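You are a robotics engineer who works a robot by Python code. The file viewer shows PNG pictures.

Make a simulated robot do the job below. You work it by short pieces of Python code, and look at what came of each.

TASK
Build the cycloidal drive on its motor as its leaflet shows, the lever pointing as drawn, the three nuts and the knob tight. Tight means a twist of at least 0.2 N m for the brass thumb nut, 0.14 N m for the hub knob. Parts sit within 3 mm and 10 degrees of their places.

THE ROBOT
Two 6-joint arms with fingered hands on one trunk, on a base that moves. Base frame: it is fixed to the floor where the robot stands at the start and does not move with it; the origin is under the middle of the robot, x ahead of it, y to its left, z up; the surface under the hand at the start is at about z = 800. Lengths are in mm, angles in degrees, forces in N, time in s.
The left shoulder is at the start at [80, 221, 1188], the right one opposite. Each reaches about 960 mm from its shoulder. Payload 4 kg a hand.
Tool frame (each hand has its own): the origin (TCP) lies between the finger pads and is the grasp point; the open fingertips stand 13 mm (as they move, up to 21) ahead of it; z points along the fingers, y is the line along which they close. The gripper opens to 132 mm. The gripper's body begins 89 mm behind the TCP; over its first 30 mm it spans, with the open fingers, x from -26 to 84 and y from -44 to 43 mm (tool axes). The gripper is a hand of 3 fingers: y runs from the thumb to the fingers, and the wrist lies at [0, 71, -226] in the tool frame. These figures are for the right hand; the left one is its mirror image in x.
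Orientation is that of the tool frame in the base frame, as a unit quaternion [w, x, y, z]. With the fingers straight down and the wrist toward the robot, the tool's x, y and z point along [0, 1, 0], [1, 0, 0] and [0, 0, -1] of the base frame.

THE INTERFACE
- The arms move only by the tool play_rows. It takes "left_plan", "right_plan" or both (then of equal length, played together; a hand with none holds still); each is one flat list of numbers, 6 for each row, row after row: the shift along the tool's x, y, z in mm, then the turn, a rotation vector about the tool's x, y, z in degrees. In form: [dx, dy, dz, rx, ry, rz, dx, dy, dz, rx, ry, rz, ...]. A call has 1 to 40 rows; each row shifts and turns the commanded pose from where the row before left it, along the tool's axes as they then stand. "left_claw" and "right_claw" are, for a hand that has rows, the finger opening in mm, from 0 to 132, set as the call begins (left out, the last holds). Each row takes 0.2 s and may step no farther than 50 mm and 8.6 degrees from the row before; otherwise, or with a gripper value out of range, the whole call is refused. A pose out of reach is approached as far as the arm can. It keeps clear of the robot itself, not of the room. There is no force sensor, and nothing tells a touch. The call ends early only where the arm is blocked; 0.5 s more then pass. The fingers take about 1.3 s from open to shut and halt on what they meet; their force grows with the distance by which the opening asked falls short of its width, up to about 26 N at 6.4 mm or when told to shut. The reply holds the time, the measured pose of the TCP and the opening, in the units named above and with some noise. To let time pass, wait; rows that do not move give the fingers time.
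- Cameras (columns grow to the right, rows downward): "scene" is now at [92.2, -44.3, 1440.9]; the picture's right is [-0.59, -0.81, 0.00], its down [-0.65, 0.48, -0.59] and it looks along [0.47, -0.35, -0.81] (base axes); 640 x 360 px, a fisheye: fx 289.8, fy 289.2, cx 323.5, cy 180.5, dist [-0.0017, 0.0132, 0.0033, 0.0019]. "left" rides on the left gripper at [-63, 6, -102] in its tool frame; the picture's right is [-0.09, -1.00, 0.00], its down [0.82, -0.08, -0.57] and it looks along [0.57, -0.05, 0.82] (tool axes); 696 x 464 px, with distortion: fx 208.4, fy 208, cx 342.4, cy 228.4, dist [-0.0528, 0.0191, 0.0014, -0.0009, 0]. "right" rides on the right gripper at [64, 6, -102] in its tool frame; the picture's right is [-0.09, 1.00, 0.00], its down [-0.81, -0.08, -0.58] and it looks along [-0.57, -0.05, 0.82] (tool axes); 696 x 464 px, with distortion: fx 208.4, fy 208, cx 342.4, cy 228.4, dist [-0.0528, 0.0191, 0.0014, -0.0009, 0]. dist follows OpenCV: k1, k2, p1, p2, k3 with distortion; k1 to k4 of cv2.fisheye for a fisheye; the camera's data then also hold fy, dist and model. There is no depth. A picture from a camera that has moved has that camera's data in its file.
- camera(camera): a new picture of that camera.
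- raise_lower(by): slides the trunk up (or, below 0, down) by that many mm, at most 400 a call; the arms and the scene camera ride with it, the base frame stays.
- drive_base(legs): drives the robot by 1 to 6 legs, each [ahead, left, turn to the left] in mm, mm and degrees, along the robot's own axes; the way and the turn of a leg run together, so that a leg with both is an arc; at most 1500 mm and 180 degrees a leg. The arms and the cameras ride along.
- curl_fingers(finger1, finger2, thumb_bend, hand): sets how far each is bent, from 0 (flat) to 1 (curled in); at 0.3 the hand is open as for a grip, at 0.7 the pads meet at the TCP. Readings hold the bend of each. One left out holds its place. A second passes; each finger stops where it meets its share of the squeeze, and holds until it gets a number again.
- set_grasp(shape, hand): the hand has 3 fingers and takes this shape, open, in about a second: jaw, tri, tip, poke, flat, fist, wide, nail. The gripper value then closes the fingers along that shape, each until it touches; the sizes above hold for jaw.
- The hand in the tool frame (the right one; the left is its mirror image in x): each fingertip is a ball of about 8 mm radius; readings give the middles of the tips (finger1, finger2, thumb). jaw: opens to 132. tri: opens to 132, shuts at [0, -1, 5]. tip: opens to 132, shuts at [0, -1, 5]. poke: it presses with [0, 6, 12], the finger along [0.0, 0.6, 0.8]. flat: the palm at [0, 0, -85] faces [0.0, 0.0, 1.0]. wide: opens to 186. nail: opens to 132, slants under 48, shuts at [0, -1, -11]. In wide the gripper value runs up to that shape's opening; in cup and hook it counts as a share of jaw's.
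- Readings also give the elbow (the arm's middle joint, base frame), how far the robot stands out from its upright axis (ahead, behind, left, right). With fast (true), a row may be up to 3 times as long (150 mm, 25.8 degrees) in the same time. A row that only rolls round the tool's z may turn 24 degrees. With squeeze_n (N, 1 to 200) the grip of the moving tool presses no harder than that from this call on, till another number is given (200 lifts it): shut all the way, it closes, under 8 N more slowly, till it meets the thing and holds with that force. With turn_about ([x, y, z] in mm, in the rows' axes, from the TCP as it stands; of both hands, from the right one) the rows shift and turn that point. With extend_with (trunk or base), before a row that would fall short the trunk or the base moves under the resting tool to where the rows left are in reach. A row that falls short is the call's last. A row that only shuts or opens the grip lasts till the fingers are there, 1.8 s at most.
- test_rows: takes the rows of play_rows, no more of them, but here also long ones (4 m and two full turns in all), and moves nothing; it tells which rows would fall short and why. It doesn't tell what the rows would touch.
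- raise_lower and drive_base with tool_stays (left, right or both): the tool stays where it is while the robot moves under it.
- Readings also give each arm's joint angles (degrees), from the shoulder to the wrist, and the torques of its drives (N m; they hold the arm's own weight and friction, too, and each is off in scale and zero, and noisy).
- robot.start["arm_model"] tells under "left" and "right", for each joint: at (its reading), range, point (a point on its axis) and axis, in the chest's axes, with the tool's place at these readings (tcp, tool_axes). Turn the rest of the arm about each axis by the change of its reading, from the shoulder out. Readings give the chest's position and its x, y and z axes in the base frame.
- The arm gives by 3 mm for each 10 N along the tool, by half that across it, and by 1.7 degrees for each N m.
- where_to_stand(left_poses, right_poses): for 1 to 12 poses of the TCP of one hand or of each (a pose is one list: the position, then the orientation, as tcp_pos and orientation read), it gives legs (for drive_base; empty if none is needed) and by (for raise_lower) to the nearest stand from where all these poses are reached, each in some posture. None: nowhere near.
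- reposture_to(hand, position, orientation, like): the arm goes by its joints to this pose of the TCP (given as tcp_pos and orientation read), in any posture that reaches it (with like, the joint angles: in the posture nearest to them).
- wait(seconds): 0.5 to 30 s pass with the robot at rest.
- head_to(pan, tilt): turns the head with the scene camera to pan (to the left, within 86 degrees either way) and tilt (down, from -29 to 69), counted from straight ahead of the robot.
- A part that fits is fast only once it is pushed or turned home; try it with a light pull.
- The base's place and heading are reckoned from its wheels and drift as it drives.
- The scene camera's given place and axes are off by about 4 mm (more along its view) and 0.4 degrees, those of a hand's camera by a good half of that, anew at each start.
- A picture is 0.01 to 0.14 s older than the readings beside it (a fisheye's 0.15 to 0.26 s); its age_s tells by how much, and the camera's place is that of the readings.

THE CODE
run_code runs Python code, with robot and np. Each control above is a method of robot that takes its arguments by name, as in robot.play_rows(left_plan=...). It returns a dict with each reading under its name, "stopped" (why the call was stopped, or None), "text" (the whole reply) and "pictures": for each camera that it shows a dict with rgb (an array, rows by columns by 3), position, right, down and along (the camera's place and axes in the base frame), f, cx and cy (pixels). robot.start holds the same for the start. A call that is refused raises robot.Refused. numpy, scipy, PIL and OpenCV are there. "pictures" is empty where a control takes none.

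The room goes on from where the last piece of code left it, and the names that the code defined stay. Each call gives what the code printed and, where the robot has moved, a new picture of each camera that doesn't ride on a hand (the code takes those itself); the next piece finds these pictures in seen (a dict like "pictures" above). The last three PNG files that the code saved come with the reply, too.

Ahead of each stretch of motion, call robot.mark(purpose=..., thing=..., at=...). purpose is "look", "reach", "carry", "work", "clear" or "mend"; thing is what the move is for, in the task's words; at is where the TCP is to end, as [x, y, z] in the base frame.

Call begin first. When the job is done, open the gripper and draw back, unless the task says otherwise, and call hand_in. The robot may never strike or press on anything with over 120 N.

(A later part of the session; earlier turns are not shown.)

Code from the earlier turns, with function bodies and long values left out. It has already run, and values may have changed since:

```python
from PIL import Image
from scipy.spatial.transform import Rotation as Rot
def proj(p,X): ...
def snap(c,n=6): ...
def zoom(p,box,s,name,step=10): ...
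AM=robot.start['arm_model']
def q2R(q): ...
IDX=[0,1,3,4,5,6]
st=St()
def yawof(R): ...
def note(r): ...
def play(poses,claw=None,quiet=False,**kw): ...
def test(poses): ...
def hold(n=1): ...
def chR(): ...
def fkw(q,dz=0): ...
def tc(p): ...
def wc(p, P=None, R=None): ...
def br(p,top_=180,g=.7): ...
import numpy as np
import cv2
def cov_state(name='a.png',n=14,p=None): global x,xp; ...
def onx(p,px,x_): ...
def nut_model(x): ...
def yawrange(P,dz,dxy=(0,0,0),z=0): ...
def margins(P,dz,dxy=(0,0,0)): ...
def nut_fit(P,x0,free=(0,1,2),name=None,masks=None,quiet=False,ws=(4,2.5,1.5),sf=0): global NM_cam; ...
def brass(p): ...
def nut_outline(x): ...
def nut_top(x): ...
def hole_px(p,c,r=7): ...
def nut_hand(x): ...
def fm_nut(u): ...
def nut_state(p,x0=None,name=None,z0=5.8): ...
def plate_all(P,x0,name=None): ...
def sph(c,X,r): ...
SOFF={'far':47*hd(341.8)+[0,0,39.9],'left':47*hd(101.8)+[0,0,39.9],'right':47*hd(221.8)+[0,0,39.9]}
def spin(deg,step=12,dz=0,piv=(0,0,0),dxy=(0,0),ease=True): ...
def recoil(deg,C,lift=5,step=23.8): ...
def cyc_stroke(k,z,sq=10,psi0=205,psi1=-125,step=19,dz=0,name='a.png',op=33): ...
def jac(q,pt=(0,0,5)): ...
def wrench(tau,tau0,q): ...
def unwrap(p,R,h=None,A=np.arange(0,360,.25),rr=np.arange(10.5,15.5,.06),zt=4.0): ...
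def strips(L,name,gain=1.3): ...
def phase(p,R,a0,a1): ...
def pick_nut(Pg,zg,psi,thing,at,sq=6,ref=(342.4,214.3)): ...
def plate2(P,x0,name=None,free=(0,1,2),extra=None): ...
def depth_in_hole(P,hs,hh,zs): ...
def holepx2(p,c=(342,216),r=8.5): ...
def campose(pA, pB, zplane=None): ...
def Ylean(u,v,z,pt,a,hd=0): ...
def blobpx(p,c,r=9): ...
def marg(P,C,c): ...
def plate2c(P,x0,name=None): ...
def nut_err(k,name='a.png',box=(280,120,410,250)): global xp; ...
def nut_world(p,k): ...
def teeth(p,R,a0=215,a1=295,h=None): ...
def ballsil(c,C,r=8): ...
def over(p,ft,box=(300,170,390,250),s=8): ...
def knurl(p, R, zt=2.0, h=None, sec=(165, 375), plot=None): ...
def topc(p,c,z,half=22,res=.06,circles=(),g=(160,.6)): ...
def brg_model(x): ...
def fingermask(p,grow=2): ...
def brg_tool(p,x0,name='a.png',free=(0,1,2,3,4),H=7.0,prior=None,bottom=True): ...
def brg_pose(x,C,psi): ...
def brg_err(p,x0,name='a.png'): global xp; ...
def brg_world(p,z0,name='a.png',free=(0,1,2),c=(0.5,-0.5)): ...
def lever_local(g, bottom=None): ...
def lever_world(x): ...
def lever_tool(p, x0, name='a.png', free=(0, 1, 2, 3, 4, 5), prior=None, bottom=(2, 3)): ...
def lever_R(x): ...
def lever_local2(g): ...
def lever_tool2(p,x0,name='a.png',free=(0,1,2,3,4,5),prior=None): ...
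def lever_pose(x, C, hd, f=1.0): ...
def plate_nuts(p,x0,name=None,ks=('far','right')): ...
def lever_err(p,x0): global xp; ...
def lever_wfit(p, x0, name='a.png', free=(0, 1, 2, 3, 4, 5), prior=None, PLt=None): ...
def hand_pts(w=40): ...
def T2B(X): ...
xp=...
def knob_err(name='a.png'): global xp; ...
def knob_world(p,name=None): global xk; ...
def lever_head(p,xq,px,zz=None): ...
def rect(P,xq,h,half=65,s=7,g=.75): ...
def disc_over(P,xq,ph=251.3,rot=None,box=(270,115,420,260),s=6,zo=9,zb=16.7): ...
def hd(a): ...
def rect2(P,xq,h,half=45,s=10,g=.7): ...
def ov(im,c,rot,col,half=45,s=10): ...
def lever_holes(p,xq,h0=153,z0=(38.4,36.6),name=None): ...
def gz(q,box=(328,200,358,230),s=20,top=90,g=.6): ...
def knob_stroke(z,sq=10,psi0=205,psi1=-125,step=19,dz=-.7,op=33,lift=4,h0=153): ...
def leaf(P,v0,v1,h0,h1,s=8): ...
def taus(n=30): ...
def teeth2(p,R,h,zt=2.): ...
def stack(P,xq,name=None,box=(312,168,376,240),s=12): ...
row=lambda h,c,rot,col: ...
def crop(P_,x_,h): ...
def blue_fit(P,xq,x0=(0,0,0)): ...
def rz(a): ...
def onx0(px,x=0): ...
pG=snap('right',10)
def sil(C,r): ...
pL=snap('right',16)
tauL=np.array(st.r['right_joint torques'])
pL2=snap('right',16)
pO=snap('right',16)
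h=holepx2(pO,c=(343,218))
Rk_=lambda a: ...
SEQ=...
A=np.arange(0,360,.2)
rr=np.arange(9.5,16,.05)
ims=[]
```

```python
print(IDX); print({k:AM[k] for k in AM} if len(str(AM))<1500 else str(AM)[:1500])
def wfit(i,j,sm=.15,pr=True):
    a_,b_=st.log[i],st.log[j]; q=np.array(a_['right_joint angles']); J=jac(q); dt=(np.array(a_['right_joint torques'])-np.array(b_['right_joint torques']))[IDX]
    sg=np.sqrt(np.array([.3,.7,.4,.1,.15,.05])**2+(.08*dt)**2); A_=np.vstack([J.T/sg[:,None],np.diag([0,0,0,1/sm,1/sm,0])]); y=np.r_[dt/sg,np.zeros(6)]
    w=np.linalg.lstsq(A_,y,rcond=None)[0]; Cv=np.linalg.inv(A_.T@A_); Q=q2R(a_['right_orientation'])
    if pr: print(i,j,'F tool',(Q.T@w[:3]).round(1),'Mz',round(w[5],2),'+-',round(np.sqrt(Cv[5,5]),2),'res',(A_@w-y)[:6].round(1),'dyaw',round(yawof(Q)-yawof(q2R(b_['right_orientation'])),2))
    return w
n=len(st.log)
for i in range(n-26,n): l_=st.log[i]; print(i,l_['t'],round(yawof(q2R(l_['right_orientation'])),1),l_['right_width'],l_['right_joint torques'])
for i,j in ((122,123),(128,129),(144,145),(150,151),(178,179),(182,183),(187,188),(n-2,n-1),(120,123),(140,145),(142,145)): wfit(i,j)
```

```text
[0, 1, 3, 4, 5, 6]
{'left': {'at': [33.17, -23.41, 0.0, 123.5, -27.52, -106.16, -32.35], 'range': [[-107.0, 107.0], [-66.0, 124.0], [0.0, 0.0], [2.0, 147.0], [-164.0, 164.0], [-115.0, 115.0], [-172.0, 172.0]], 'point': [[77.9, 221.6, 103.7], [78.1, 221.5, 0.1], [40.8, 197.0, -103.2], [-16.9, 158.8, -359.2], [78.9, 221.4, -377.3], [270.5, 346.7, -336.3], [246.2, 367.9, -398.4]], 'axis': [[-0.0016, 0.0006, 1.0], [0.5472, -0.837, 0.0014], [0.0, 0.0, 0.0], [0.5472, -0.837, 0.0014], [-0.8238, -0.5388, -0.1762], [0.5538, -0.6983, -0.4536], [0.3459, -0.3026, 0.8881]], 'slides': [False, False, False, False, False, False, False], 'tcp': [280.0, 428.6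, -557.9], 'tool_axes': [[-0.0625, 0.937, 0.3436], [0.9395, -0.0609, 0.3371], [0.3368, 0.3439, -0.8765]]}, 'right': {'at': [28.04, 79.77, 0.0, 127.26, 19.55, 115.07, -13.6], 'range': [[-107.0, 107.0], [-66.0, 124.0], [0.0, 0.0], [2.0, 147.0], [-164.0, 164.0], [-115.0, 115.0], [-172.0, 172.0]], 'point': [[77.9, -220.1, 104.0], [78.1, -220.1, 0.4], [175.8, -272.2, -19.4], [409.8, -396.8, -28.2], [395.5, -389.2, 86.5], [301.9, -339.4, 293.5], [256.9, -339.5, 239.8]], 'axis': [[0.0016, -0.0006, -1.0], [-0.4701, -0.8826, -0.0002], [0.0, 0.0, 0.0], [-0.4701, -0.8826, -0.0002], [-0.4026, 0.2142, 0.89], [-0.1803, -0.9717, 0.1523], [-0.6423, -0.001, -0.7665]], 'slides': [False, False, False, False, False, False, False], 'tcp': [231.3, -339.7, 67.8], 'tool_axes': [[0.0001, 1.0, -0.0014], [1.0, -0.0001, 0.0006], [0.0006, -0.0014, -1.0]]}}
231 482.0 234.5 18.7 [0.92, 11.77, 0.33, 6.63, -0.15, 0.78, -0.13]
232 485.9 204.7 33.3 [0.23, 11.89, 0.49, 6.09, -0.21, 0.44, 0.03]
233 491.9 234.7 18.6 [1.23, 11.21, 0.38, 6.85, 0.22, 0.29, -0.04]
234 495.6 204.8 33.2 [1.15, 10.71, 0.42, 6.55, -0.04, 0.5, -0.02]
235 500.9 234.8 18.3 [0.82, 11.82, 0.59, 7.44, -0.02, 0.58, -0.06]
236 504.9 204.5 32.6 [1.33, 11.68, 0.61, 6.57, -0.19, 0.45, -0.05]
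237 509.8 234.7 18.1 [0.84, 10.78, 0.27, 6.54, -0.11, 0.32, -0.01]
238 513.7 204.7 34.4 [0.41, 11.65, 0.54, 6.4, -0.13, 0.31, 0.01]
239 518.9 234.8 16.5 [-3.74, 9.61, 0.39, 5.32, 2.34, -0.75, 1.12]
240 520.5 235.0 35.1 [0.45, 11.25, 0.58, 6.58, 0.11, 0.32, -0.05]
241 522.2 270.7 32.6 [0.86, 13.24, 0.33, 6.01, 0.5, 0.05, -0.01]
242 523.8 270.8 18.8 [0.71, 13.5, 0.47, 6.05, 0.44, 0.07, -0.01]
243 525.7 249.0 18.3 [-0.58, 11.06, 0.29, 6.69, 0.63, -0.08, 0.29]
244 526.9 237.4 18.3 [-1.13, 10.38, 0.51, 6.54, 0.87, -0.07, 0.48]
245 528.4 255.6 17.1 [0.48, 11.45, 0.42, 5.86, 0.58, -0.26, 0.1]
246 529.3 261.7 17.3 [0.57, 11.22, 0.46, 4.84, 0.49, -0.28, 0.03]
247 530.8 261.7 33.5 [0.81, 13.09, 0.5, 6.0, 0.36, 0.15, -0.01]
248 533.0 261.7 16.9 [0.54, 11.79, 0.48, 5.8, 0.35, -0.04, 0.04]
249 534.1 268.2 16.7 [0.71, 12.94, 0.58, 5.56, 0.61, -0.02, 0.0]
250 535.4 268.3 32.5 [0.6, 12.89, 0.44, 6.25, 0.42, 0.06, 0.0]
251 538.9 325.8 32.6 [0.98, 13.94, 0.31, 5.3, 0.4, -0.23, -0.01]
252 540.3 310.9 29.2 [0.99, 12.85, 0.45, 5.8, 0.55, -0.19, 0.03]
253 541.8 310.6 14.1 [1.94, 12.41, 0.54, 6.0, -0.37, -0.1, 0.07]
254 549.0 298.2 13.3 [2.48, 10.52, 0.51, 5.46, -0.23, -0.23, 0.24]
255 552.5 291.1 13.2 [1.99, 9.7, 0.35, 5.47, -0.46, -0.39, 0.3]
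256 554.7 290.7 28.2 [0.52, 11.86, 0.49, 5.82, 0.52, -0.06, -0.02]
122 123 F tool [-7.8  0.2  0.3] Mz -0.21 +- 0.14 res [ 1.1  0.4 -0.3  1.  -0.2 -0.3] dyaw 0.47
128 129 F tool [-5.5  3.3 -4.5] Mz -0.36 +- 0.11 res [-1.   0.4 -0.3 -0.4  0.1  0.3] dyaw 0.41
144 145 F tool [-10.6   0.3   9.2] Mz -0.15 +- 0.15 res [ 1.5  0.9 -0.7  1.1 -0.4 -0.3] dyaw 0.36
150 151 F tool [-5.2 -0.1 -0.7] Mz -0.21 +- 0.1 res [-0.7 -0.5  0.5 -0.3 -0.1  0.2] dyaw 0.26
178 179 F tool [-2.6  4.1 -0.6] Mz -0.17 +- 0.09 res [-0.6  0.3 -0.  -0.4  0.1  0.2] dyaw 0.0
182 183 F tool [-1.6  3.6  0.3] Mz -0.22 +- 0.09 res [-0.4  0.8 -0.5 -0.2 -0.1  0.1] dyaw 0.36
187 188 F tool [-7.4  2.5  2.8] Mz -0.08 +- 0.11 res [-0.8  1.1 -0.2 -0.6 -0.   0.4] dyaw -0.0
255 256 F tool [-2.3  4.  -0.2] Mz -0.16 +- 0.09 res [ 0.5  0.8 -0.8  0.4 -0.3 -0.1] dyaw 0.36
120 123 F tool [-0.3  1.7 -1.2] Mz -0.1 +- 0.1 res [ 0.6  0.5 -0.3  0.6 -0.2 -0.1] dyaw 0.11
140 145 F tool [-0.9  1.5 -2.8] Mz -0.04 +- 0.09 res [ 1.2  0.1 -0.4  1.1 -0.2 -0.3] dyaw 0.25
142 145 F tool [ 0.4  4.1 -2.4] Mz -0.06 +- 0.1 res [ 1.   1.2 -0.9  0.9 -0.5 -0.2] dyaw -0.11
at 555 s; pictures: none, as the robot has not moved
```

```python
def readings(n=5):
    out=[]
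    for i in range(n): r_=robot.wait(seconds=.5); note(r_); out.append(r_['right_joint torques'])
    out=np.array(out); print('tau',out.mean(0).round(2),'sd',out.std(0,ddof=1).round(2)); return out.mean(0)
TU=readings(5); pO=snap('right',16); PO=(st.p.copy(),st.R.copy())
def wfit2(tl,tu,q=None,sm=.15,sg0=(.3,.6,.35,.05,.07,.025)):
    q=st.q if q is None else q; J=jac(q); dt=(np.array(tl)-np.array(tu))[IDX]
    sg=np.sqrt(np.array(sg0)**2+(.05*dt)**2); A_=np.vstack([J.T/sg[:,None],np.diag([0,0,0,1/sm,1/sm,0])]); y=np.r_[dt/sg,np.zeros(6)]
    w=np.linalg.lstsq(A_,y,rcond=None)[0]; Cv=np.linalg.inv(A_.T@A_); Q=fkw(q)[1]
    print('F tool',(Q.T@w[:3]).round(1),'M tool',(Q.T@w[3:]).round(2),'+-',round(np.sqrt(Cv[5,5]),2),'res',(A_@w-y)[:6].round(1)); return w
wfit2(st.log[255]['right_joint torques'],TU)
for i,j in ((128,129),(150,151),(244,240)): wfit2(st.log[i]['right_joint torques'],st.log[j]['right_joint torques'],np.array(st.log[i]['right_joint angles']),sg0=(.35,.7,.4,.09,.12,.04))
```

```text
tau [ 0.7  11.63  0.43  5.96  0.49 -0.1  -0.01] sd [0.04 0.07 0.05 0.09 0.01 0.02 0.01]
F tool [-2.   3.6  0.2] M tool [-0.11  0.03  0.17] +- 0.06 res [ 0.8  0.5 -0.8  0.3 -0.1 -0.1]
F tool [-5.6  3.3 -4.5] M tool [0.03 0.14 0.36] +- 0.08 res [-1.   0.4 -0.3 -0.4  0.1  0.2]
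F tool [-5.2 -0.1 -0.7] M tool [-0.01  0.1   0.21] +- 0.08 res [-0.7 -0.5  0.5 -0.3 -0.1  0.2]
F tool [-3.9  0.3 -1.2] M tool [-0.01  0.03  0.23] +- 0.09 res [ 0.3  0.2 -0.2  0.2 -0.1 -0. ]
at 558 s; pictures: scene
```

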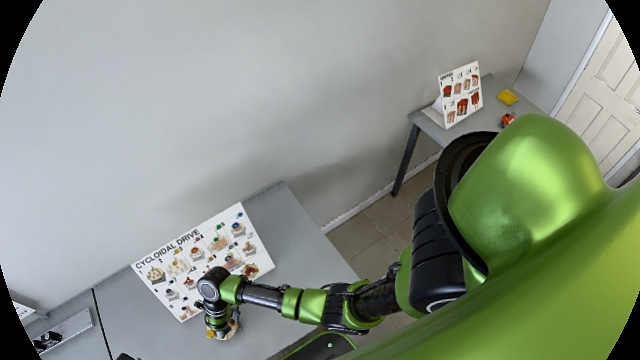

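```python
def nut_pos(p,k):
    P=wc(p); xq=plate2c(P,xp)
    import io,contextlib
    with contextlib.redirect_stdout(io.StringIO()): xn=plate_nuts(p,xq,None,ks=('far','right','left'))
    nc=(xq[:3]+xn[:3])/2+SOFF[k]*[1,1,0]+[0,0,43]; h=holepx2(p,c=np.ravel(proj(P,nc))); print('nut',nc.round(2),'hole',h,'in tool',(st.R.T@(nc-st.p)).round(2),'teeth',teeth2(p,st.R,h)); return nc,h
ncE,hE=nut_pos(pO,'right')
R1=Rk_(31); T1=np.array([339.25,-179.15,896.1])-R1@[-.1,.7,2.2]
robot.mark(purpose='work',thing='brass thumb nut',at=[float(v) for v in st.p])
play(spin(31,8.4,dz=T1[2]-st.p[2],dxy=(T1-st.p)[:2]),claw=31,quiet=True)
p=snap('right',12); nut_pos(p,'right')
play(hold(1),claw=0,squeeze_n=18); print(st.r['right_fingertips']); pG=snap('right',10); nut_pos(pG,'right')
Image.fromarray(np.hstack([zoom(br(q,200,.8),(270,130,410,260),6,None) for q in (p,pG)])).save('a.png')
```

```text
nut [ 340.01 -178.63  895.72] hole [342.44 214.73] in tool [0.67 0.43 2.37] teeth [(8.8, 0.18), (10.5, 0.194), (7.6, 0.21)]
nut [ 339.42 -179.05  895.07] hole [342.27 215.9 ] in tool [0.09 0.77 3.23] teeth [(9.1, 0.129), (9.0, 0.148), (8.9, 0.148)]
t 561.0 stop None tcp [ 338.7 -182.5  900.5] d [-0.1 -3.9  2.2] drot [ 0.1   0.05 -0.05] yaw 322.0 w 13.4 q [-42.9, 15.1, 0.0, 66.5, 35.8, -100.0, 63.8] tau [1.14, 13.13, 0.59, 5.86, 0.01, -0.15, 0.05] chest [-36.6, -191.5, 1564.8]
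[[12.4, 11.8, 3.9], [-12.1, 12.7, 5.0], [-0.4, -14.3, 2.9]]
nut [ 339.83 -179.46  895.13] hole [343.38 216.  ] in tool [0.02 1.35 3.17] teeth [(8.2, 0.141), (7.4, 0.139), (9.9, 0.198)]
at 561 s; pictures: scene, a.png
```

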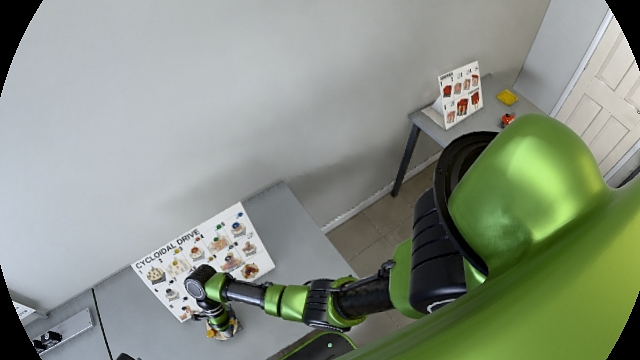

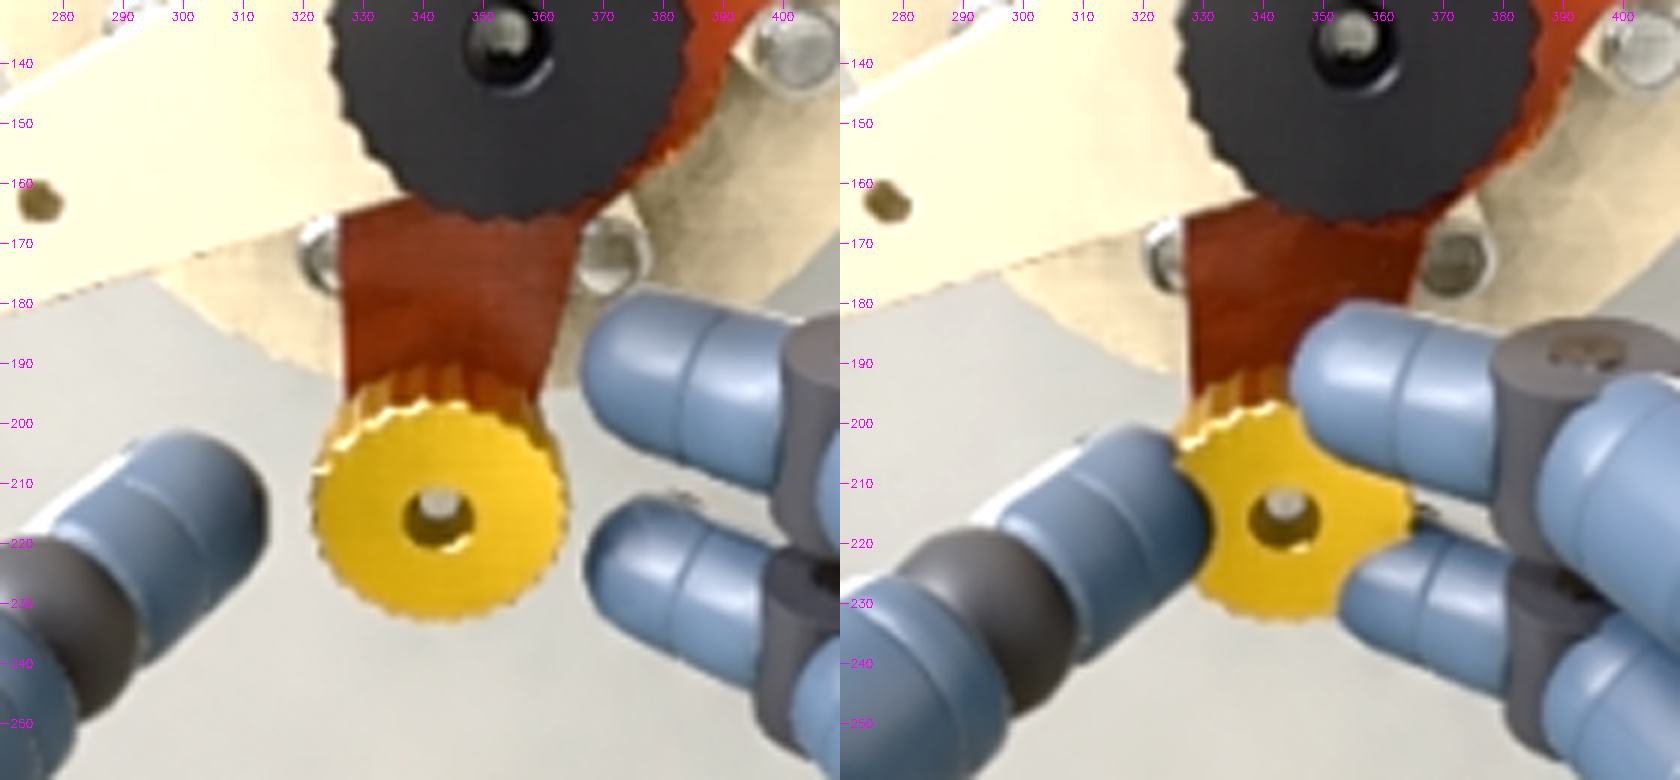

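```python
TE=ncE-PO[1]@[0,1.3,2.37]; d_=TE-st.p
play(spin(-20,4.5,dz=-.2,dxy=d_[:2]*20/31)); print(st.r['right_fingertips']); p1=snap('right',10); nut_pos(p1,'right'); wfit2(st.r['right_joint torques'],[.85,12.5,.45,5.9,.5,-.15,0])
play(spin(-11,4.5,dxy=d_[:2]*11/31)); print(st.r['right_fingertips']); p2=snap('right',10); nut_pos(p2,'right'); wfit2(st.r['right_joint torques'],TU)
def defl(pU,poseU,pLd):
    sp_,sR_=st.p.copy(),st.R.copy(); st.p,st.R=poseU[0].copy(),poseU[1].copy()
    try: x=campose(pU,pLd)
    finally: st.p,st.R=sp_,sR_
    dR=Rot.from_matrix(sR_@poseU[1].T).as_rotvec(degrees=True); print('deflection',(x[:3]-(sp_-poseU[0])).round(2),(x[3:]-dR).round(2))
defl(pO,PO,p2)
Image.fromarray(np.hstack([zoom(br(q,200,.8),(250,130,400,260),6,None) for q in (p1,p2)])).save('a.png')
```

```text
t 564.9 stop None tcp [ 337.6 -182.4  898.9] d [-1.7 -4.5  0.8] drot [-0.32  0.27  0.05] yaw 302.0 w 14.0 q [-42.2, 11.4, 0.0, 71.6, 39.4, -89.6, 80.0] tau [1.14, 13.13, 0.5, 5.77, 0.1, 0.25, 0.03] chest [-36.8, -191.7, 1564.8]
[[12.7, 10.8, 4.5], [-12.1, 12.7, 5.0], [-0.2, -13.4, 2.1]]
nut [ 340.49 -179.15  896.05] hole [344.52 216.01] in tool [0.35 1.75 2.05] teeth [(6.8, 0.078), (7.9, 0.176), (2.9, 0.234)]
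F tool [1.3 0.9 1.5] M tool [-0.13 -0.06  0.14] +- 0.06 res [ 0.9 -0.7  0.1  0.3 -0.  -0.1]
t 567.2 stop None tcp [ 339.2 -180.5  899.8] d [-0.3 -3.1  1.7] drot [-0.13  0.09  0.09] yaw 291.1 w 13.8 q [-42.1, 9.0, 0.0, 74.7, 40.3, -83.0, 88.7] tau [1.86, 12.54, 0.45, 6.53, 0.38, -0.04, 0.05] chest [-36.7, -191.7, 1564.8]
[[12.4, 10.3, 3.9], [-12.1, 12.7, 5.0], [-0.2, -13.4, 2.1]]
nut [ 340.11 -179.87  894.98] hole [345.97 215.4 ] in tool [-0.36  2.49  3.12] teeth [(1.0, 0.186), (0.3, 0.224), (3.4, 0.19)]
F tool [ 0.   1.8 -2.2] M tool [0.13 0.   0.08] +- 0.06 res [-0.9 -0.   0.4 -0.3  0.1  0.1]
292 feat; shift [0.36 2.12 0.7 ] turn [0.23 0.1  0.18] rms 0.32
deflection [0.05 1.07 0.69] [0.23 0.1  0.18]
at 567 s; pictures: scene, a.png
```

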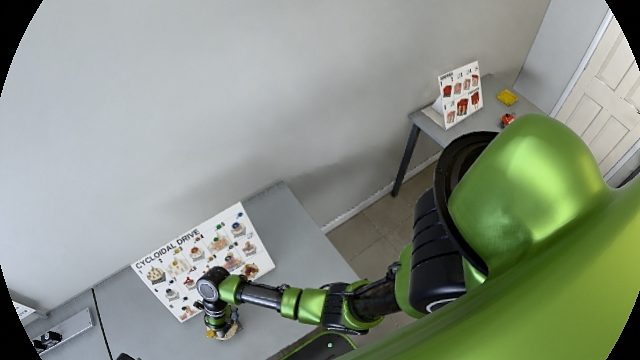

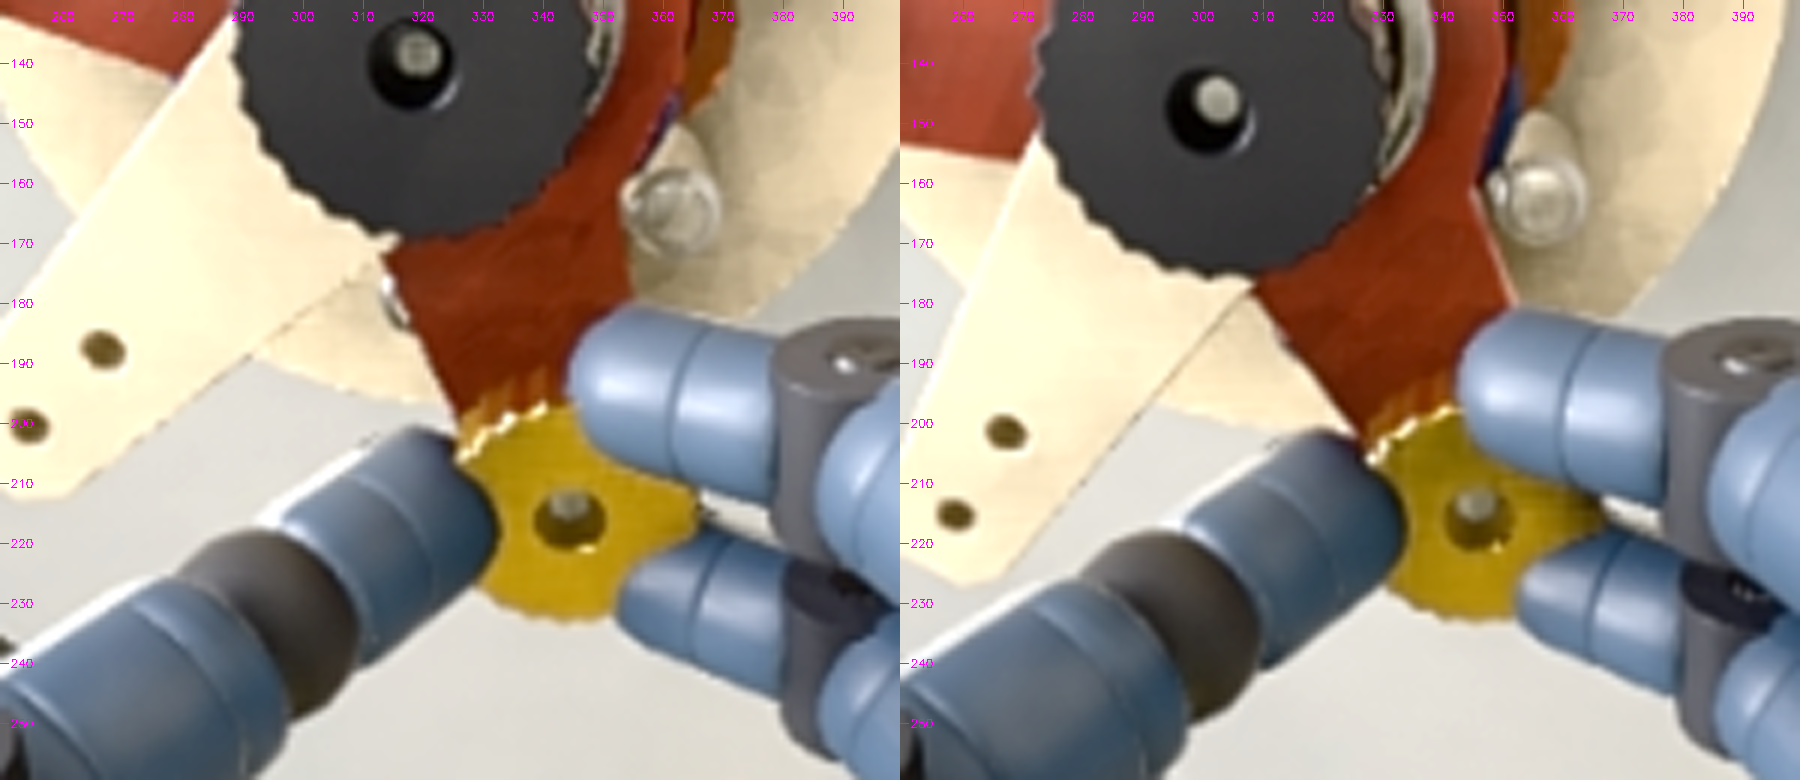

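```python
c=tc(p2)
print('thumb closed',onx0((319.5,215)).round(1),onx0((293,235)).round(1),onx0((268,252)).round(1))
print('f1 closed',onx0((356.5,194),12).round(1),onx0((394,190.5),21).round(1))
print('f1 open',onx0((378.5,191),12).round(1),onx0((415.5,188),21).round(1), 'next',onx0((468,219),22).round(1))
def links(yt,yf):
    # capsule axis points and radii in the camera-based tool frame
    out=[]
    for x_,y_,sg in ((0,-yt,-1),(12,yf,1),(-12,yf,1)):
        a=np.radians(np.interp(abs(y_),[12,26],[36,28] if sg<0 else [44,36])); b=np.array([x_,y_,7.5 if sg<0 else 8.]); d=np.array([0,sg*np.sin(a),-np.cos(a)])
        out+=[np.r_[b+d*t,8.2+t*.06] for t in np.arange(0,22,2.)]; j=b+d*22; d2=np.array([0,sg*.55,-.835]); out+=[np.r_[j+d2*t,10.5] for t in np.arange(0,30,3.)]
    return np.array(out)
KP=np.array([r_*hd(a)+[0,0,z_] for a in range(0,360,6) for r_,z_ in ((12.9,55.7),(12.9,51),(12.9,46),(8,55.7))])
LP=np.array([r_*hd(158.3)+s_*(11.93-r_*4.6/56)*hd(248.3)+[0,0,z_] for r_ in np.arange(0,60,1.) for s_ in (1,0,-1) for z_ in (38,42.3)]+[62*hd(158.3)+s_*hd(248.3)+[0,0,42] for s_ in (-4,0,4)])
def gaps(k,psi,zt,yt,yf):
    R=Rot.from_rotvec([0,0,np.radians(psi-yawof(st.R))]).as_matrix()@st.R; T=SOFF[k]*[1,1,0]+[0,0,43]-R@[0,.8,zt]; Lk=links(yt,yf); X=T+Lk[:,:3]@R.T
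    return [int(round((np.linalg.norm(X[:,None]-O[None],axis=2)-Lk[:,3:]).min())) for O in (KP,LP)]
for k,a0 in (('right',42),('far',162),('left',282)):
    print(k)
    for rel in range(40,165,10):
        print('  psi',(a0-rel)%360,'closed',gaps(k,a0-rel,3,18,16),'open28',gaps(k,a0-rel,3,23,22),'| psi',(a0+rel)%360,'closed',gaps(k,a0+rel,3,18,16),'open28',gaps(k,a0+rel,3,23,22))
```

```text
thumb closed [  0.  -13.7   6.2] [  0.  -26.5 -12.7] [  0.  -36.7 -25.5]
f1 closed [12.   9.6  6.1] [ 21.   27.  -11.9]
f1 open [12.  22.5  7.7] [ 21.   37.4 -11.1] next [ 22.   47.2 -41.6]
right
  psi 2 closed [-5, 2] open28 [-5, 0] | psi 82 closed [-4, -1] open28 [-5, -5]
  psi 352 closed [1, 5] open28 [1, 4] | psi 92 closed [1, -2] open28 [1, -5]
  psi 342 closed [6, 8] open28 [7, 8] | psi 102 closed [6, -1] open28 [7, -4]
  psi 332 closed [11, 12] open28 [12, 12] | psi 112 closed [11, 0] open28 [12, -3]
  psi 322 closed [15, 15] open28 [17, 17] | psi 122 closed [15, 2] open28 [17, -1]
  psi 312 closed [18, 14] open28 [21, 13] | psi 132 closed [18, 4] open28 [21, 2]
  psi 302 closed [21, 11] open28 [25, 9] | psi 142 closed [22, 7] open28 [25, 6]
  psi 292 closed [23, 7] open28 [24, 5] | psi 152 closed [23, 11] open28 [24, 10]
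  psi 282 closed [18, 5] open28 [19, 2] | psi 162 closed [18, 14] open28 [19, 15]
  psi 272 closed [13, 3] open28 [13, -1] | psi 172 closed [13, 16] open28 [13, 16]
  psi 262 closed [7, 1] open28 [7, -2] | psi 182 closed [7, 12] open28 [7, 11]
  psi 252 closed [2, 0] open28 [1, -3] | psi 192 closed [2, 8] open28 [1, 6]
  psi 242 closed [-2, 0] open28 [-4, -4] | psi 202 closed [-2, 5] open28 [-4, 3]
far
  psi 122 closed [-5, 9] open28 [-5, 7] | psi 202 closed [-4, 11] open28 [-5, 8]
  psi 112 closed [1, 11] open28 [1, 10] | psi 212 closed [1, 13] open28 [1, 11]
  psi 102 closed [6, 15] open28 [7, 14] | psi 222 closed [6, 16] open28 [7, 16]
  psi 92 closed [11, 19] open28 [12, 19] | psi 232 closed [11, 21] open28 [12, 20]
  psi 82 closed [15, 23] open28 [17, 23] | psi 242 closed [15, 24] open28 [17, 25]
  psi 72 closed [18, 26] open28 [21, 27] | psi 252 closed [18, 28] open28 [21, 29]
  psi 62 closed [21, 29] open28 [25, 31] | psi 262 closed [22, 31] open28 [25, 33]
  psi 52 closed [23, 32] open28 [24, 32] | psi 272 closed [23, 31] open28 [24, 31]
  psi 42 closed [18, 28] open28 [19, 27] | psi 282 closed [18, 27] open28 [19, 26]
  psi 32 closed [13, 23] open28 [13, 22] | psi 292 closed [13, 22] open28 [13, 21]
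  psi 22 closed [7, 19] open28 [7, 18] | psi 302 closed [7, 18] open28 [7, 16]
  psi 12 closed [2, 16] open28 [1, 14] | psi 312 closed [2, 14] open28 [1, 12]
  psi 2 closed [-2, 14] open28 [-4, 11] | psi 322 closed [-2, 12] open28 [-4, 10]
left
  psi 242 closed [-5, -3] open28 [-5, -6] | psi 322 closed [-4, 2] open28 [-5, 0]
  psi 232 closed [1, -3] open28 [1, -7] | psi 332 closed [1, 5] open28 [1, 4]
  psi 222 closed [6, -3] open28 [7, -7] | psi 342 closed [6, 8] open28 [7, 8]
  psi 212 closed [11, -3] open28 [12, -6] | psi 352 closed [11, 12] open28 [12, 13]
  psi 202 closed [15, -2] open28 [17, -5] | psi 2 closed [15, 13] open28 [17, 12]
  psi 192 closed [18, 0] open28 [21, -2] | psi 12 closed [18, 9] open28 [21, 7]
  psi 182 closed [21, 2] open28 [25, 1] | psi 22 closed [22, 6] open28 [25, 3]
  psi 172 closed [23, 6] open28 [24, 5] | psi 32 closed [23, 3] open28 [24, 0]
  psi 162 closed [18, 9] open28 [19, 9] | psi 42 closed [18, 1] open28 [19, -2]
  psi 152 closed [13, 12] open28 [13, 13] | psi 52 closed [13, -1] open28 [13, -4]
  psi 142 closed [7, 12] open28 [7, 11] | psi 62 closed [7, -2] open28 [7, -5]
  psi 132 closed [2, 9] open28 [1, 7] | psi 72 closed [2, -2] open28 [1, -6]
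  psi 122 closed [-2, 5] open28 [-4, 3] | psi 82 closed [-2, -2] open28 [-4, -5]
at 567 s; pictures: none, as the robot has not moved
```

```python
def Rpsi(psi): return Rot.from_rotvec([0,0,np.radians((psi-yawof(st.R)+180)%360-180)]).as_matrix()@st.R
def goto_spin(psi,T,step=8.4):
    da=(psi-yawof(st.R)+180)%360-180; return spin(da,step,dz=T[2]-st.p[2],dxy=(T-st.p)[:2])
def rollrows(psi,T):
    # shift in the first and last small rows, roll alone in between
    da=(psi-yawof(st.R)+180)%360-180; s=np.sign(da); n=int(np.ceil((abs(da)-16)/20)); A=s*np.r_[8,8+(abs(da)-16)*np.arange(1,n+1)/n,abs(da)]; p0=st.p.copy()
    return [((p0+T)/2 if i<len(A)-1 else T,Rot.from_rotvec([0,0,np.radians(a)]).as_matrix()@st.R) for i,a in enumerate(A)]
def short_stroke(c0,c1,psi0,psi1,zt=5,sq=10,TUe=None,k='right'):
    ps=rollrows(psi0,c0-Rpsi(psi0)@[-.1,.9,zt]); t=test(ps)
    if 'every row' not in t: print(t[:300]); return None
    play(ps,claw=29,quiet=True)
    ps=hold(1)+rollrows(psi1,c1-Rpsi(psi1)@[-.1,.9,zt-.1])
    play(ps,claw=0,squeeze_n=sq,quiet=True); ft=np.array(st.r['right_fingertips']); print('t',st.r['t'],'y',ft[:,1],'z',ft[:,2],'tau',st.r['right_joint torques'])
    w=wfit2(st.r['right_joint torques'],TUe); p=snap('right',8); st.last=p; nut_pos(p,k); return w,ft
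cA,cB=np.array([339.3,-179.2,895.7]),np.array([339.9,-178.8,895.7])
robot.mark(purpose='work',thing='brass thumb nut',at=[float(v) for v in cB+[0,0,5]])
for i in range(3):
    o=short_stroke(cA,cB,343,291,TUe=TU)
    if o is None or abs(o[0][5])>.2 or o[1][0,1]<12.8 or st.r['right_joint torques'][6]>.35: break
zoom(br(st.last,200,.8),(250,130,400,260),7,'a.png')
```

```text
t 571.2 y [ 12.7  18.3 -15.6] z [3.7 5.  4. ] tau [0.37, 7.85, 0.61, 4.77, 0.6, -1.28, 0.66]
F tool [-6.   0.2 -1.3] M tool [0.01 0.03 0.17] +- 0.07 res [-0.   0.6 -0.4 -0.  -0.1  0. ]
nut [ 336.78 -180.96  895.19] hole [344.93 218.42] in tool [-3.79  1.8   5.41] teeth [(14.9, 0.186), (0.1, 0.188), (14.3, 0.195)]
at 571 s; pictures: scene, a.png
```

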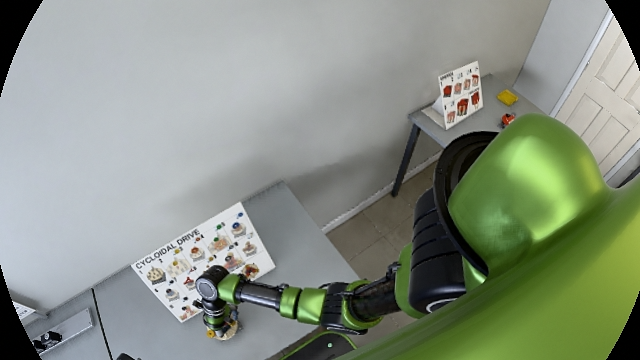

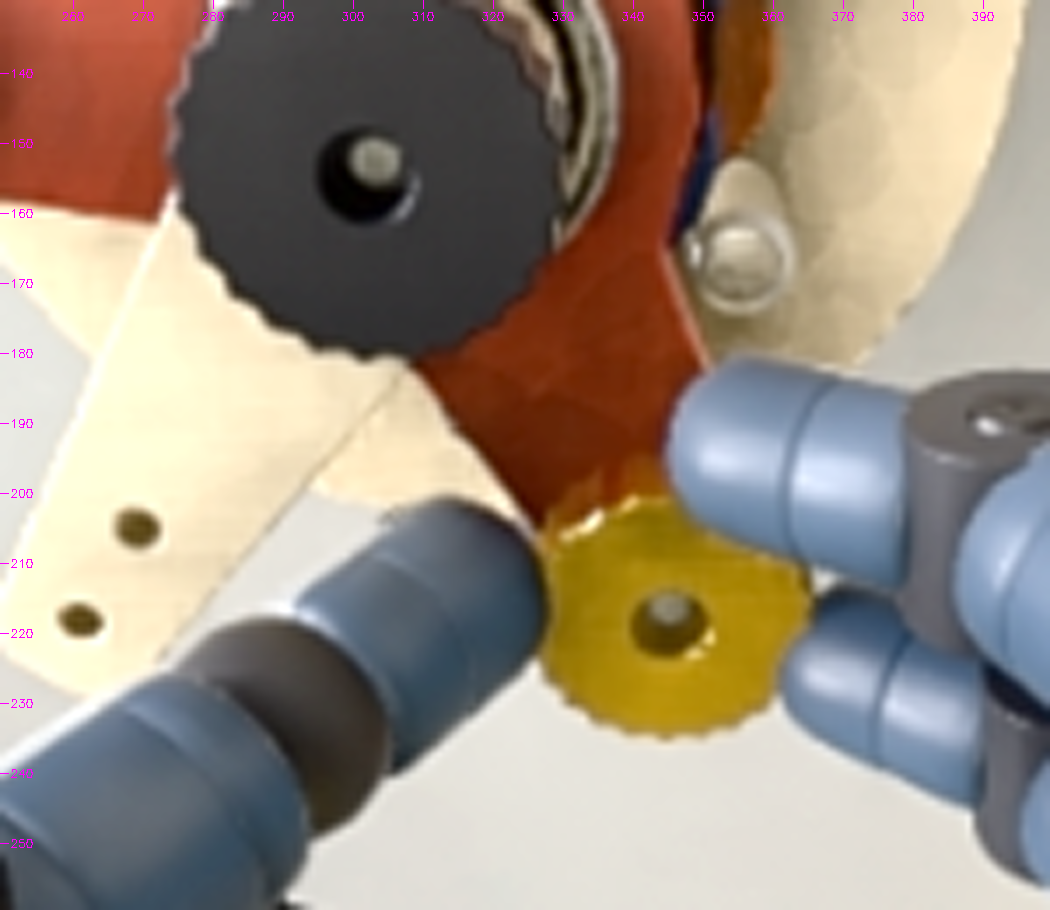

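```python
for i in range(3):
    r_=robot.wait(seconds=.5); note(r_); print(r_['t'],r_['right_joint torques'],np.array(r_['right_fingertips'])[:,1]); wfit2(r_['right_joint torques'],TU)
pS=snap('right',12); nut_pos(pS,'right'); defl(pO,PO,pS)
play(rollrows(324,np.array([339.4,-179.1,895.5])-Rpsi(324)@[-.1,.8,2.0]),claw=30,quiet=True)
p=snap('right',12); nut_pos(p,'right'); TU2=np.array(st.r['right_joint torques'])
play(hold(1),claw=0,squeeze_n=18); print(st.r['right_fingertips']); pG=snap('right',10); nut_pos(pG,'right')
Image.fromarray(np.hstack([zoom(br(q,200,.8),(270,130,410,260),6,None) for q in (p,pG)])).save('a.png')
```

```text
574.0 [0.09, 7.51, 0.43, 4.35, 0.69, -1.61, 0.74] [ 12.7  18.3 -15.6]
F tool [-7.1 -0.1 -1.6] M tool [0.01 0.01 0.11] +- 0.07 res [-0.1  0.1 -0.  -0.  -0.   0. ]
574.5 [-0.1, 7.6, 0.44, 4.22, 0.71, -1.62, 0.77] [ 12.7  18.3 -15.6]
F tool [-7.2 -0.4 -1.4] M tool [-0.03 -0.01  0.12] +- 0.08 res [ 0.2 -0.2  0.1  0.1  0.  -0. ]
575.0 [-0.01, 7.52, 0.39, 4.33, 0.7, -1.61, 0.74] [ 12.7  18.3 -15.6]
F tool [-7.1 -0.2 -1.5] M tool [-0.01  0.    0.1 ] +- 0.07 res [ 0.   0.  -0.1  0.  -0.  -0. ]
nut [ 336.85 -180.97  894.89] hole [344.9  218.08] in tool [-3.73  1.83  5.71] teeth [(14.8, 0.161), (0.4, 0.208), (13.6, 0.171)]
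274 feat; shift [3.52 2.53 3.18] turn [0.49 0.01 0.04] rms 0.67
deflection [3.09 1.98 0.67] [0.49 0.02 0.04]
nut [ 338.55 -179.69  895.35] hole [342.27 218.26] in tool [-1.08  0.46  2.15] teeth [(0.7, 0.139), (0.4, 0.148), (1.0, 0.134)]
t 580.0 stop None tcp [ 336.7 -183.3  900.2] d [-2.1 -4.8  2.7] drot [-0.    0.26  0.  ] yaw 324.0 w 13.2 q [-42.9, 15.7, 0.0, 65.6, 35.3, -101.0, 62.3] tau [0.83, 14.09, 0.44, 4.86, -0.26, 1.57, -0.42] chest [-38.7, -193.4, 1563.8]
[[12.2, 12.3, 4.0], [-11.9, 10.6, 4.8], [-0.2, -15.1, 2.3]]
nut [ 340.22 -178.23  894.46] hole [342.71 214.38] in tool [1.09 0.95 3.04] teeth [(14.6, 0.351), (13.8, 0.159), (0.5, 0.805)]
at 580 s; pictures: scene, a.png
```

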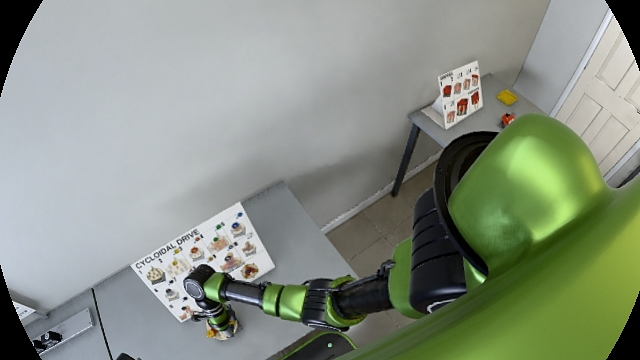

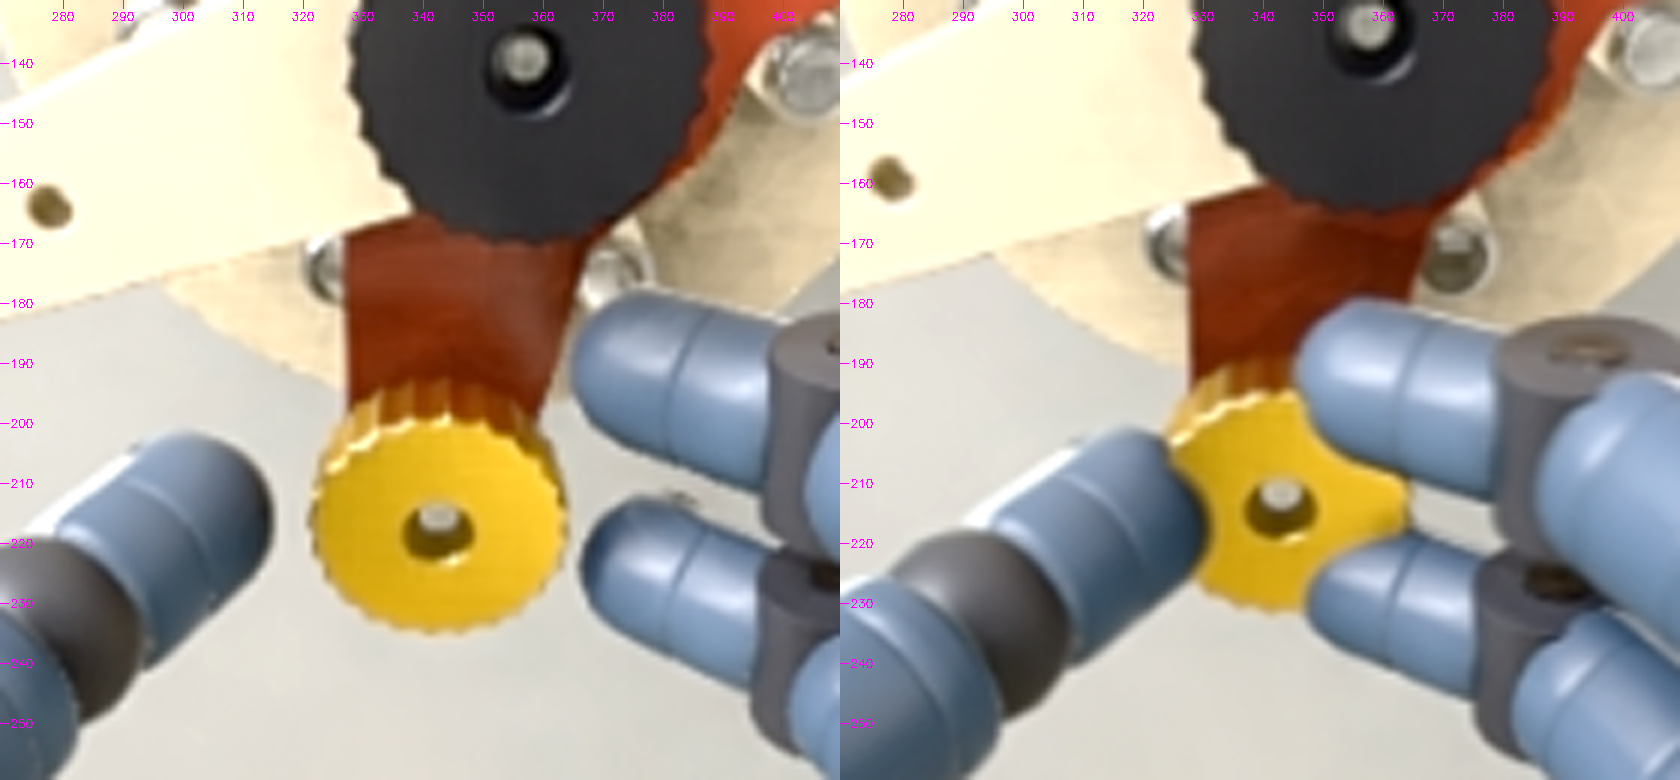

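```python
def twist(a,TUe,k='right',d=(0,0,0),sq=None,nw=1):
    d=np.array(d,float); kw={} if sq is None else dict(claw=0,squeeze_n=sq)
    play(spin(-a,4.5,dz=d[2],dxy=d[:2],piv=(0,.8,0)),quiet=True,**kw)
    for i in range(nw+1):
        if i: note(robot.wait(seconds=.5))
        ft=np.array(st.r['right_fingertips']); print('t',st.r['t'],'y',ft[:,1],'z',ft[:,2],'tau',st.r['right_joint torques']); wfit2(st.r['right_joint torques'],TUe)
    p=snap('right',10); nut_pos(p,k); st.last=p; return p
print(TU2)
p1=twist(20,[.85,12.5,.45,5.9,.5,-.15,0],d=(.2,.2,0))
p2=twist(13,TU,d=(.2,.1,0),sq=24); defl(pO,PO,p2)
Image.fromarray(np.hstack([zoom(br(q,200,.8),(250,130,400,260),6,None) for q in (p1,p2)])).save('a.png')
```

```text
[ 0.82 14.14  0.53  5.21  0.44 -0.25 -0.02]
t 584.0 y [  4.7  13.7 -13.9] z [3.2 4.7 1.6] tau [1.25, 10.58, 0.28, 5.5, 0.32, -0.56, 0.34]
F tool [-2.6  0.5 -0.4] M tool [-0.    0.04  0.16] +- 0.06 res [-0.   0.8 -0.6 -0.  -0.1  0. ]
t 584.5 y [  4.7  13.7 -13.9] z [3.2 4.7 1.6] tau [1.23, 10.87, 0.44, 5.15, 0.25, -0.6, 0.31]
F tool [-2.5  0.6  0.1] M tool [-0.   0.   0.1] +- 0.06 res [ 0.  0. -0.  0. -0. -0.]
nut [ 339.93 -179.16  898.79] hole [343.89 219.59] in tool [ 0.03  1.23 -1.29] teeth [(10.5, 0.188), (10.0, 0.235), (12.6, 0.265)]
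t 587.1 y [  4.7  13.7 -13.9] z [3.2 4.7 1.6] tau [1.26, 9.56, 0.52, 5.8, 0.42, -0.86, 0.58]
F tool [-4.4  1.6 -3. ] M tool [0.02 0.04 0.26] +- 0.07 res [-0.1  0.7 -0.5 -0.1 -0.1  0.1]
t 587.6 y [  4.7  13.7 -13.9] z [3.2 4.7 1.6] tau [1.37, 9.9, 0.43, 5.56, 0.36, -0.94, 0.53]
F tool [-4.3  1.9 -2.9] M tool [0.05 0.   0.18] +- 0.06 res [-0.3  0.1  0.1 -0.1  0.   0.1]
nut [ 337.89 -179.66  896.  ] hole [343.43 219.05] in tool [-2.17  0.97  1.5 ] teeth [(0.5, 0.24), (1.8, 0.194), (14.1, 0.408)]
281 feat; shift [ 2.83  1.58 -0.26] turn [-0.12  0.35  0.3 ] rms 0.54
deflection [2.5  1.07 0.33] [-0.12  0.35  0.3 ]
at 588 s; pictures: scene, a.png
```

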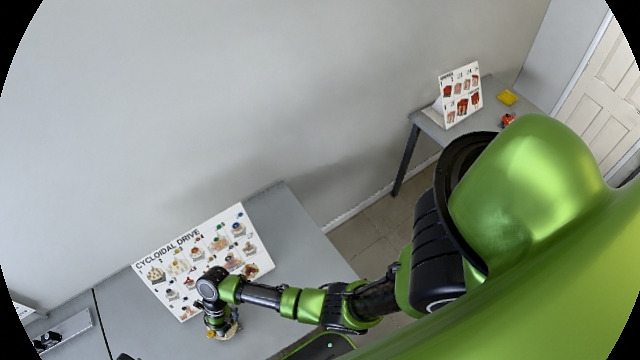

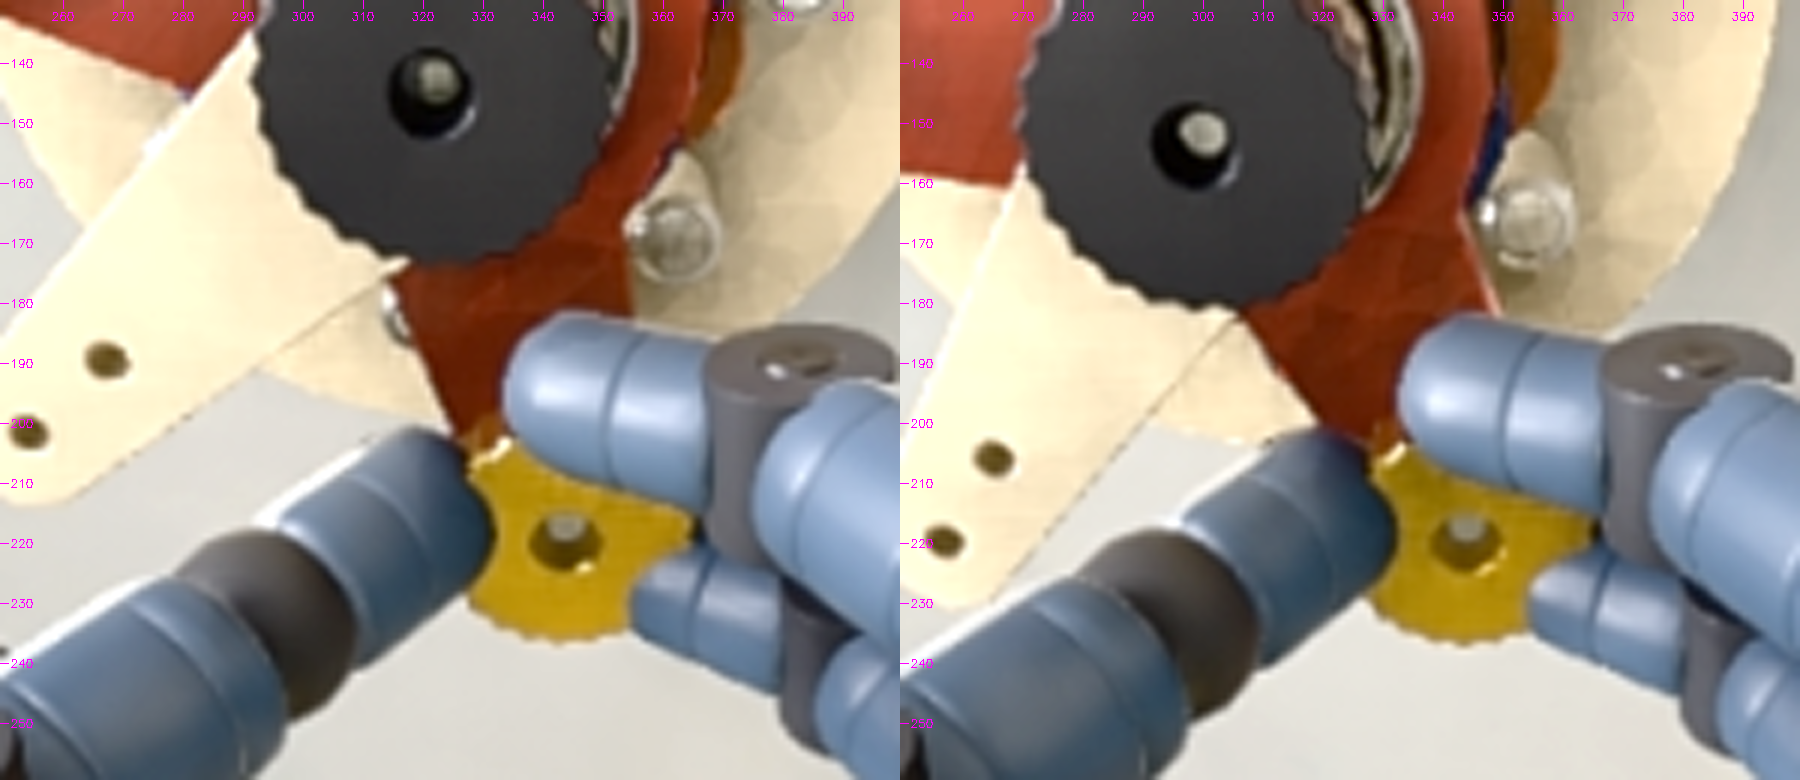

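```python
def regrip(psi,c,k='right',zt=2.0,sq=18,xo=.3,op=30):
    play(rollrows(psi,c-Rpsi(psi)@[xo,.8,zt]),claw=op,quiet=True); tu=np.array(st.r['right_joint torques'])
    p=snap('right',10); nc,h=nut_pos(p,k); e=np.clip(nc-st.R@[xo,.8,zt]-st.p,-2,2)
    play([(st.p+e,st.R.copy())],claw=0,squeeze_n=sq,quiet=True); print('shift',e.round(1),st.r['right_fingertips']); wfit2(st.r['right_joint torques'],tu); p=snap('right',10); nut_pos(p,k); return p
pG=regrip(327,np.array([339.0,-179.4,895.4]))
p1=twist(20,[.85,12.7,.45,5.8,.5,-.17,0],d=st.R@[-.5,0,0])
p2=twist(16,TU,d=st.R@[-.5,0,0],sq=24); defl(pO,PO,p2)
Image.fromarray(np.hstack([zoom(br(q,200,.8),(280,150,400,260),5,None) for q in (pG,p1,p2)])).save('a.png')
```

```text
nut [ 339.29 -177.59  895.28] hole [341.24 214.54] in tool [1.98 0.05 2.12] teeth [(1.0, 0.103), (1.1, 0.115), (1.2, 0.081)]
shift [ 0.3  1.8 -0.1] [[12.5, 18.2, 5.3], [-12.3, 16.5, 4.9], [-0.8, -18.7, 5.6]]
F tool [ 2.8 -1.   2.1] M tool [-0.06 -0.04 -0.17] +- 0.06 res [ 0.5  0.1 -0.3  0.1 -0.  -0.1]
nut [ 339.38 -177.41  894.99] hole [343.14 215.99] in tool [0.5  0.78 2.3 ] teeth [(13.1, 0.073), (12.1, 0.075), (14.4, 0.068)]
t 595.6 y [ 13.3  13.2 -12. ] z [2.7 4.5 1.9] tau [1.95, 14.26, 0.4, 6.22, 0.03, 0.23, 0.1]
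F tool [ 0.9  2.4 -0.6] M tool [-0.04 -0.05  0.19] +- 0.06 res [ 0.4 -0.7  0.4  0.1  0.  -0.1]
t 596.1 y [ 13.3  13.2 -12. ] z [2.7 4.5 1.9] tau [2.47, 13.85, 0.49, 6.39, -0.03, 0.27, 0.01]
F tool [ 0.9  3.1 -0.4] M tool [0.06 0.02 0.14] +- 0.06 res [-0.4  0.1  0.1 -0.1  0.   0. ]
nut [ 340.28 -179.36  895.61] hole [345.9  216.02] in tool [0.48 2.55 1.67] teeth [(4.7, 0.22), (4.4, 0.138), (5.6, 0.423)]
t 598.7 y [ 10.2  14.1 -12. ] z [3.1 4.  1.9] tau [1.17, 8.89, 0.37, 5.31, 0.18, -0.62, 0.47]
F tool [-3.4  1.4 -0.2] M tool [-0.04  0.05  0.25] +- 0.06 res [ 0.3  0.9 -0.8  0.1 -0.1  0. ]
t 599.2 y [ 10.2  14.1 -12. ] z [3.1 4.  1.9] tau [1.32, 8.81, 0.4, 5.01, 0.21, -0.77, 0.48]
F tool [-3.8  1.7 -0.3] M tool [0.03 0.03 0.2 ] +- 0.06 res [-0.2  0.6 -0.3 -0.1 -0.   0.1]
nut [ 338.19 -180.82  895.48] hole [346.23 217.64] in tool [-1.06  2.81  1.8 ] teeth [(4.4, 0.154), (4.5, 0.19), (9.5, 0.238)]
286 feat; shift [ 1.11  2.7  -0.32] turn [0.   0.35 0.41] rms 0.5
deflection [2.19 2.04 0.49] [0.   0.35 0.42]
at 599 s; pictures: scene, a.png
```

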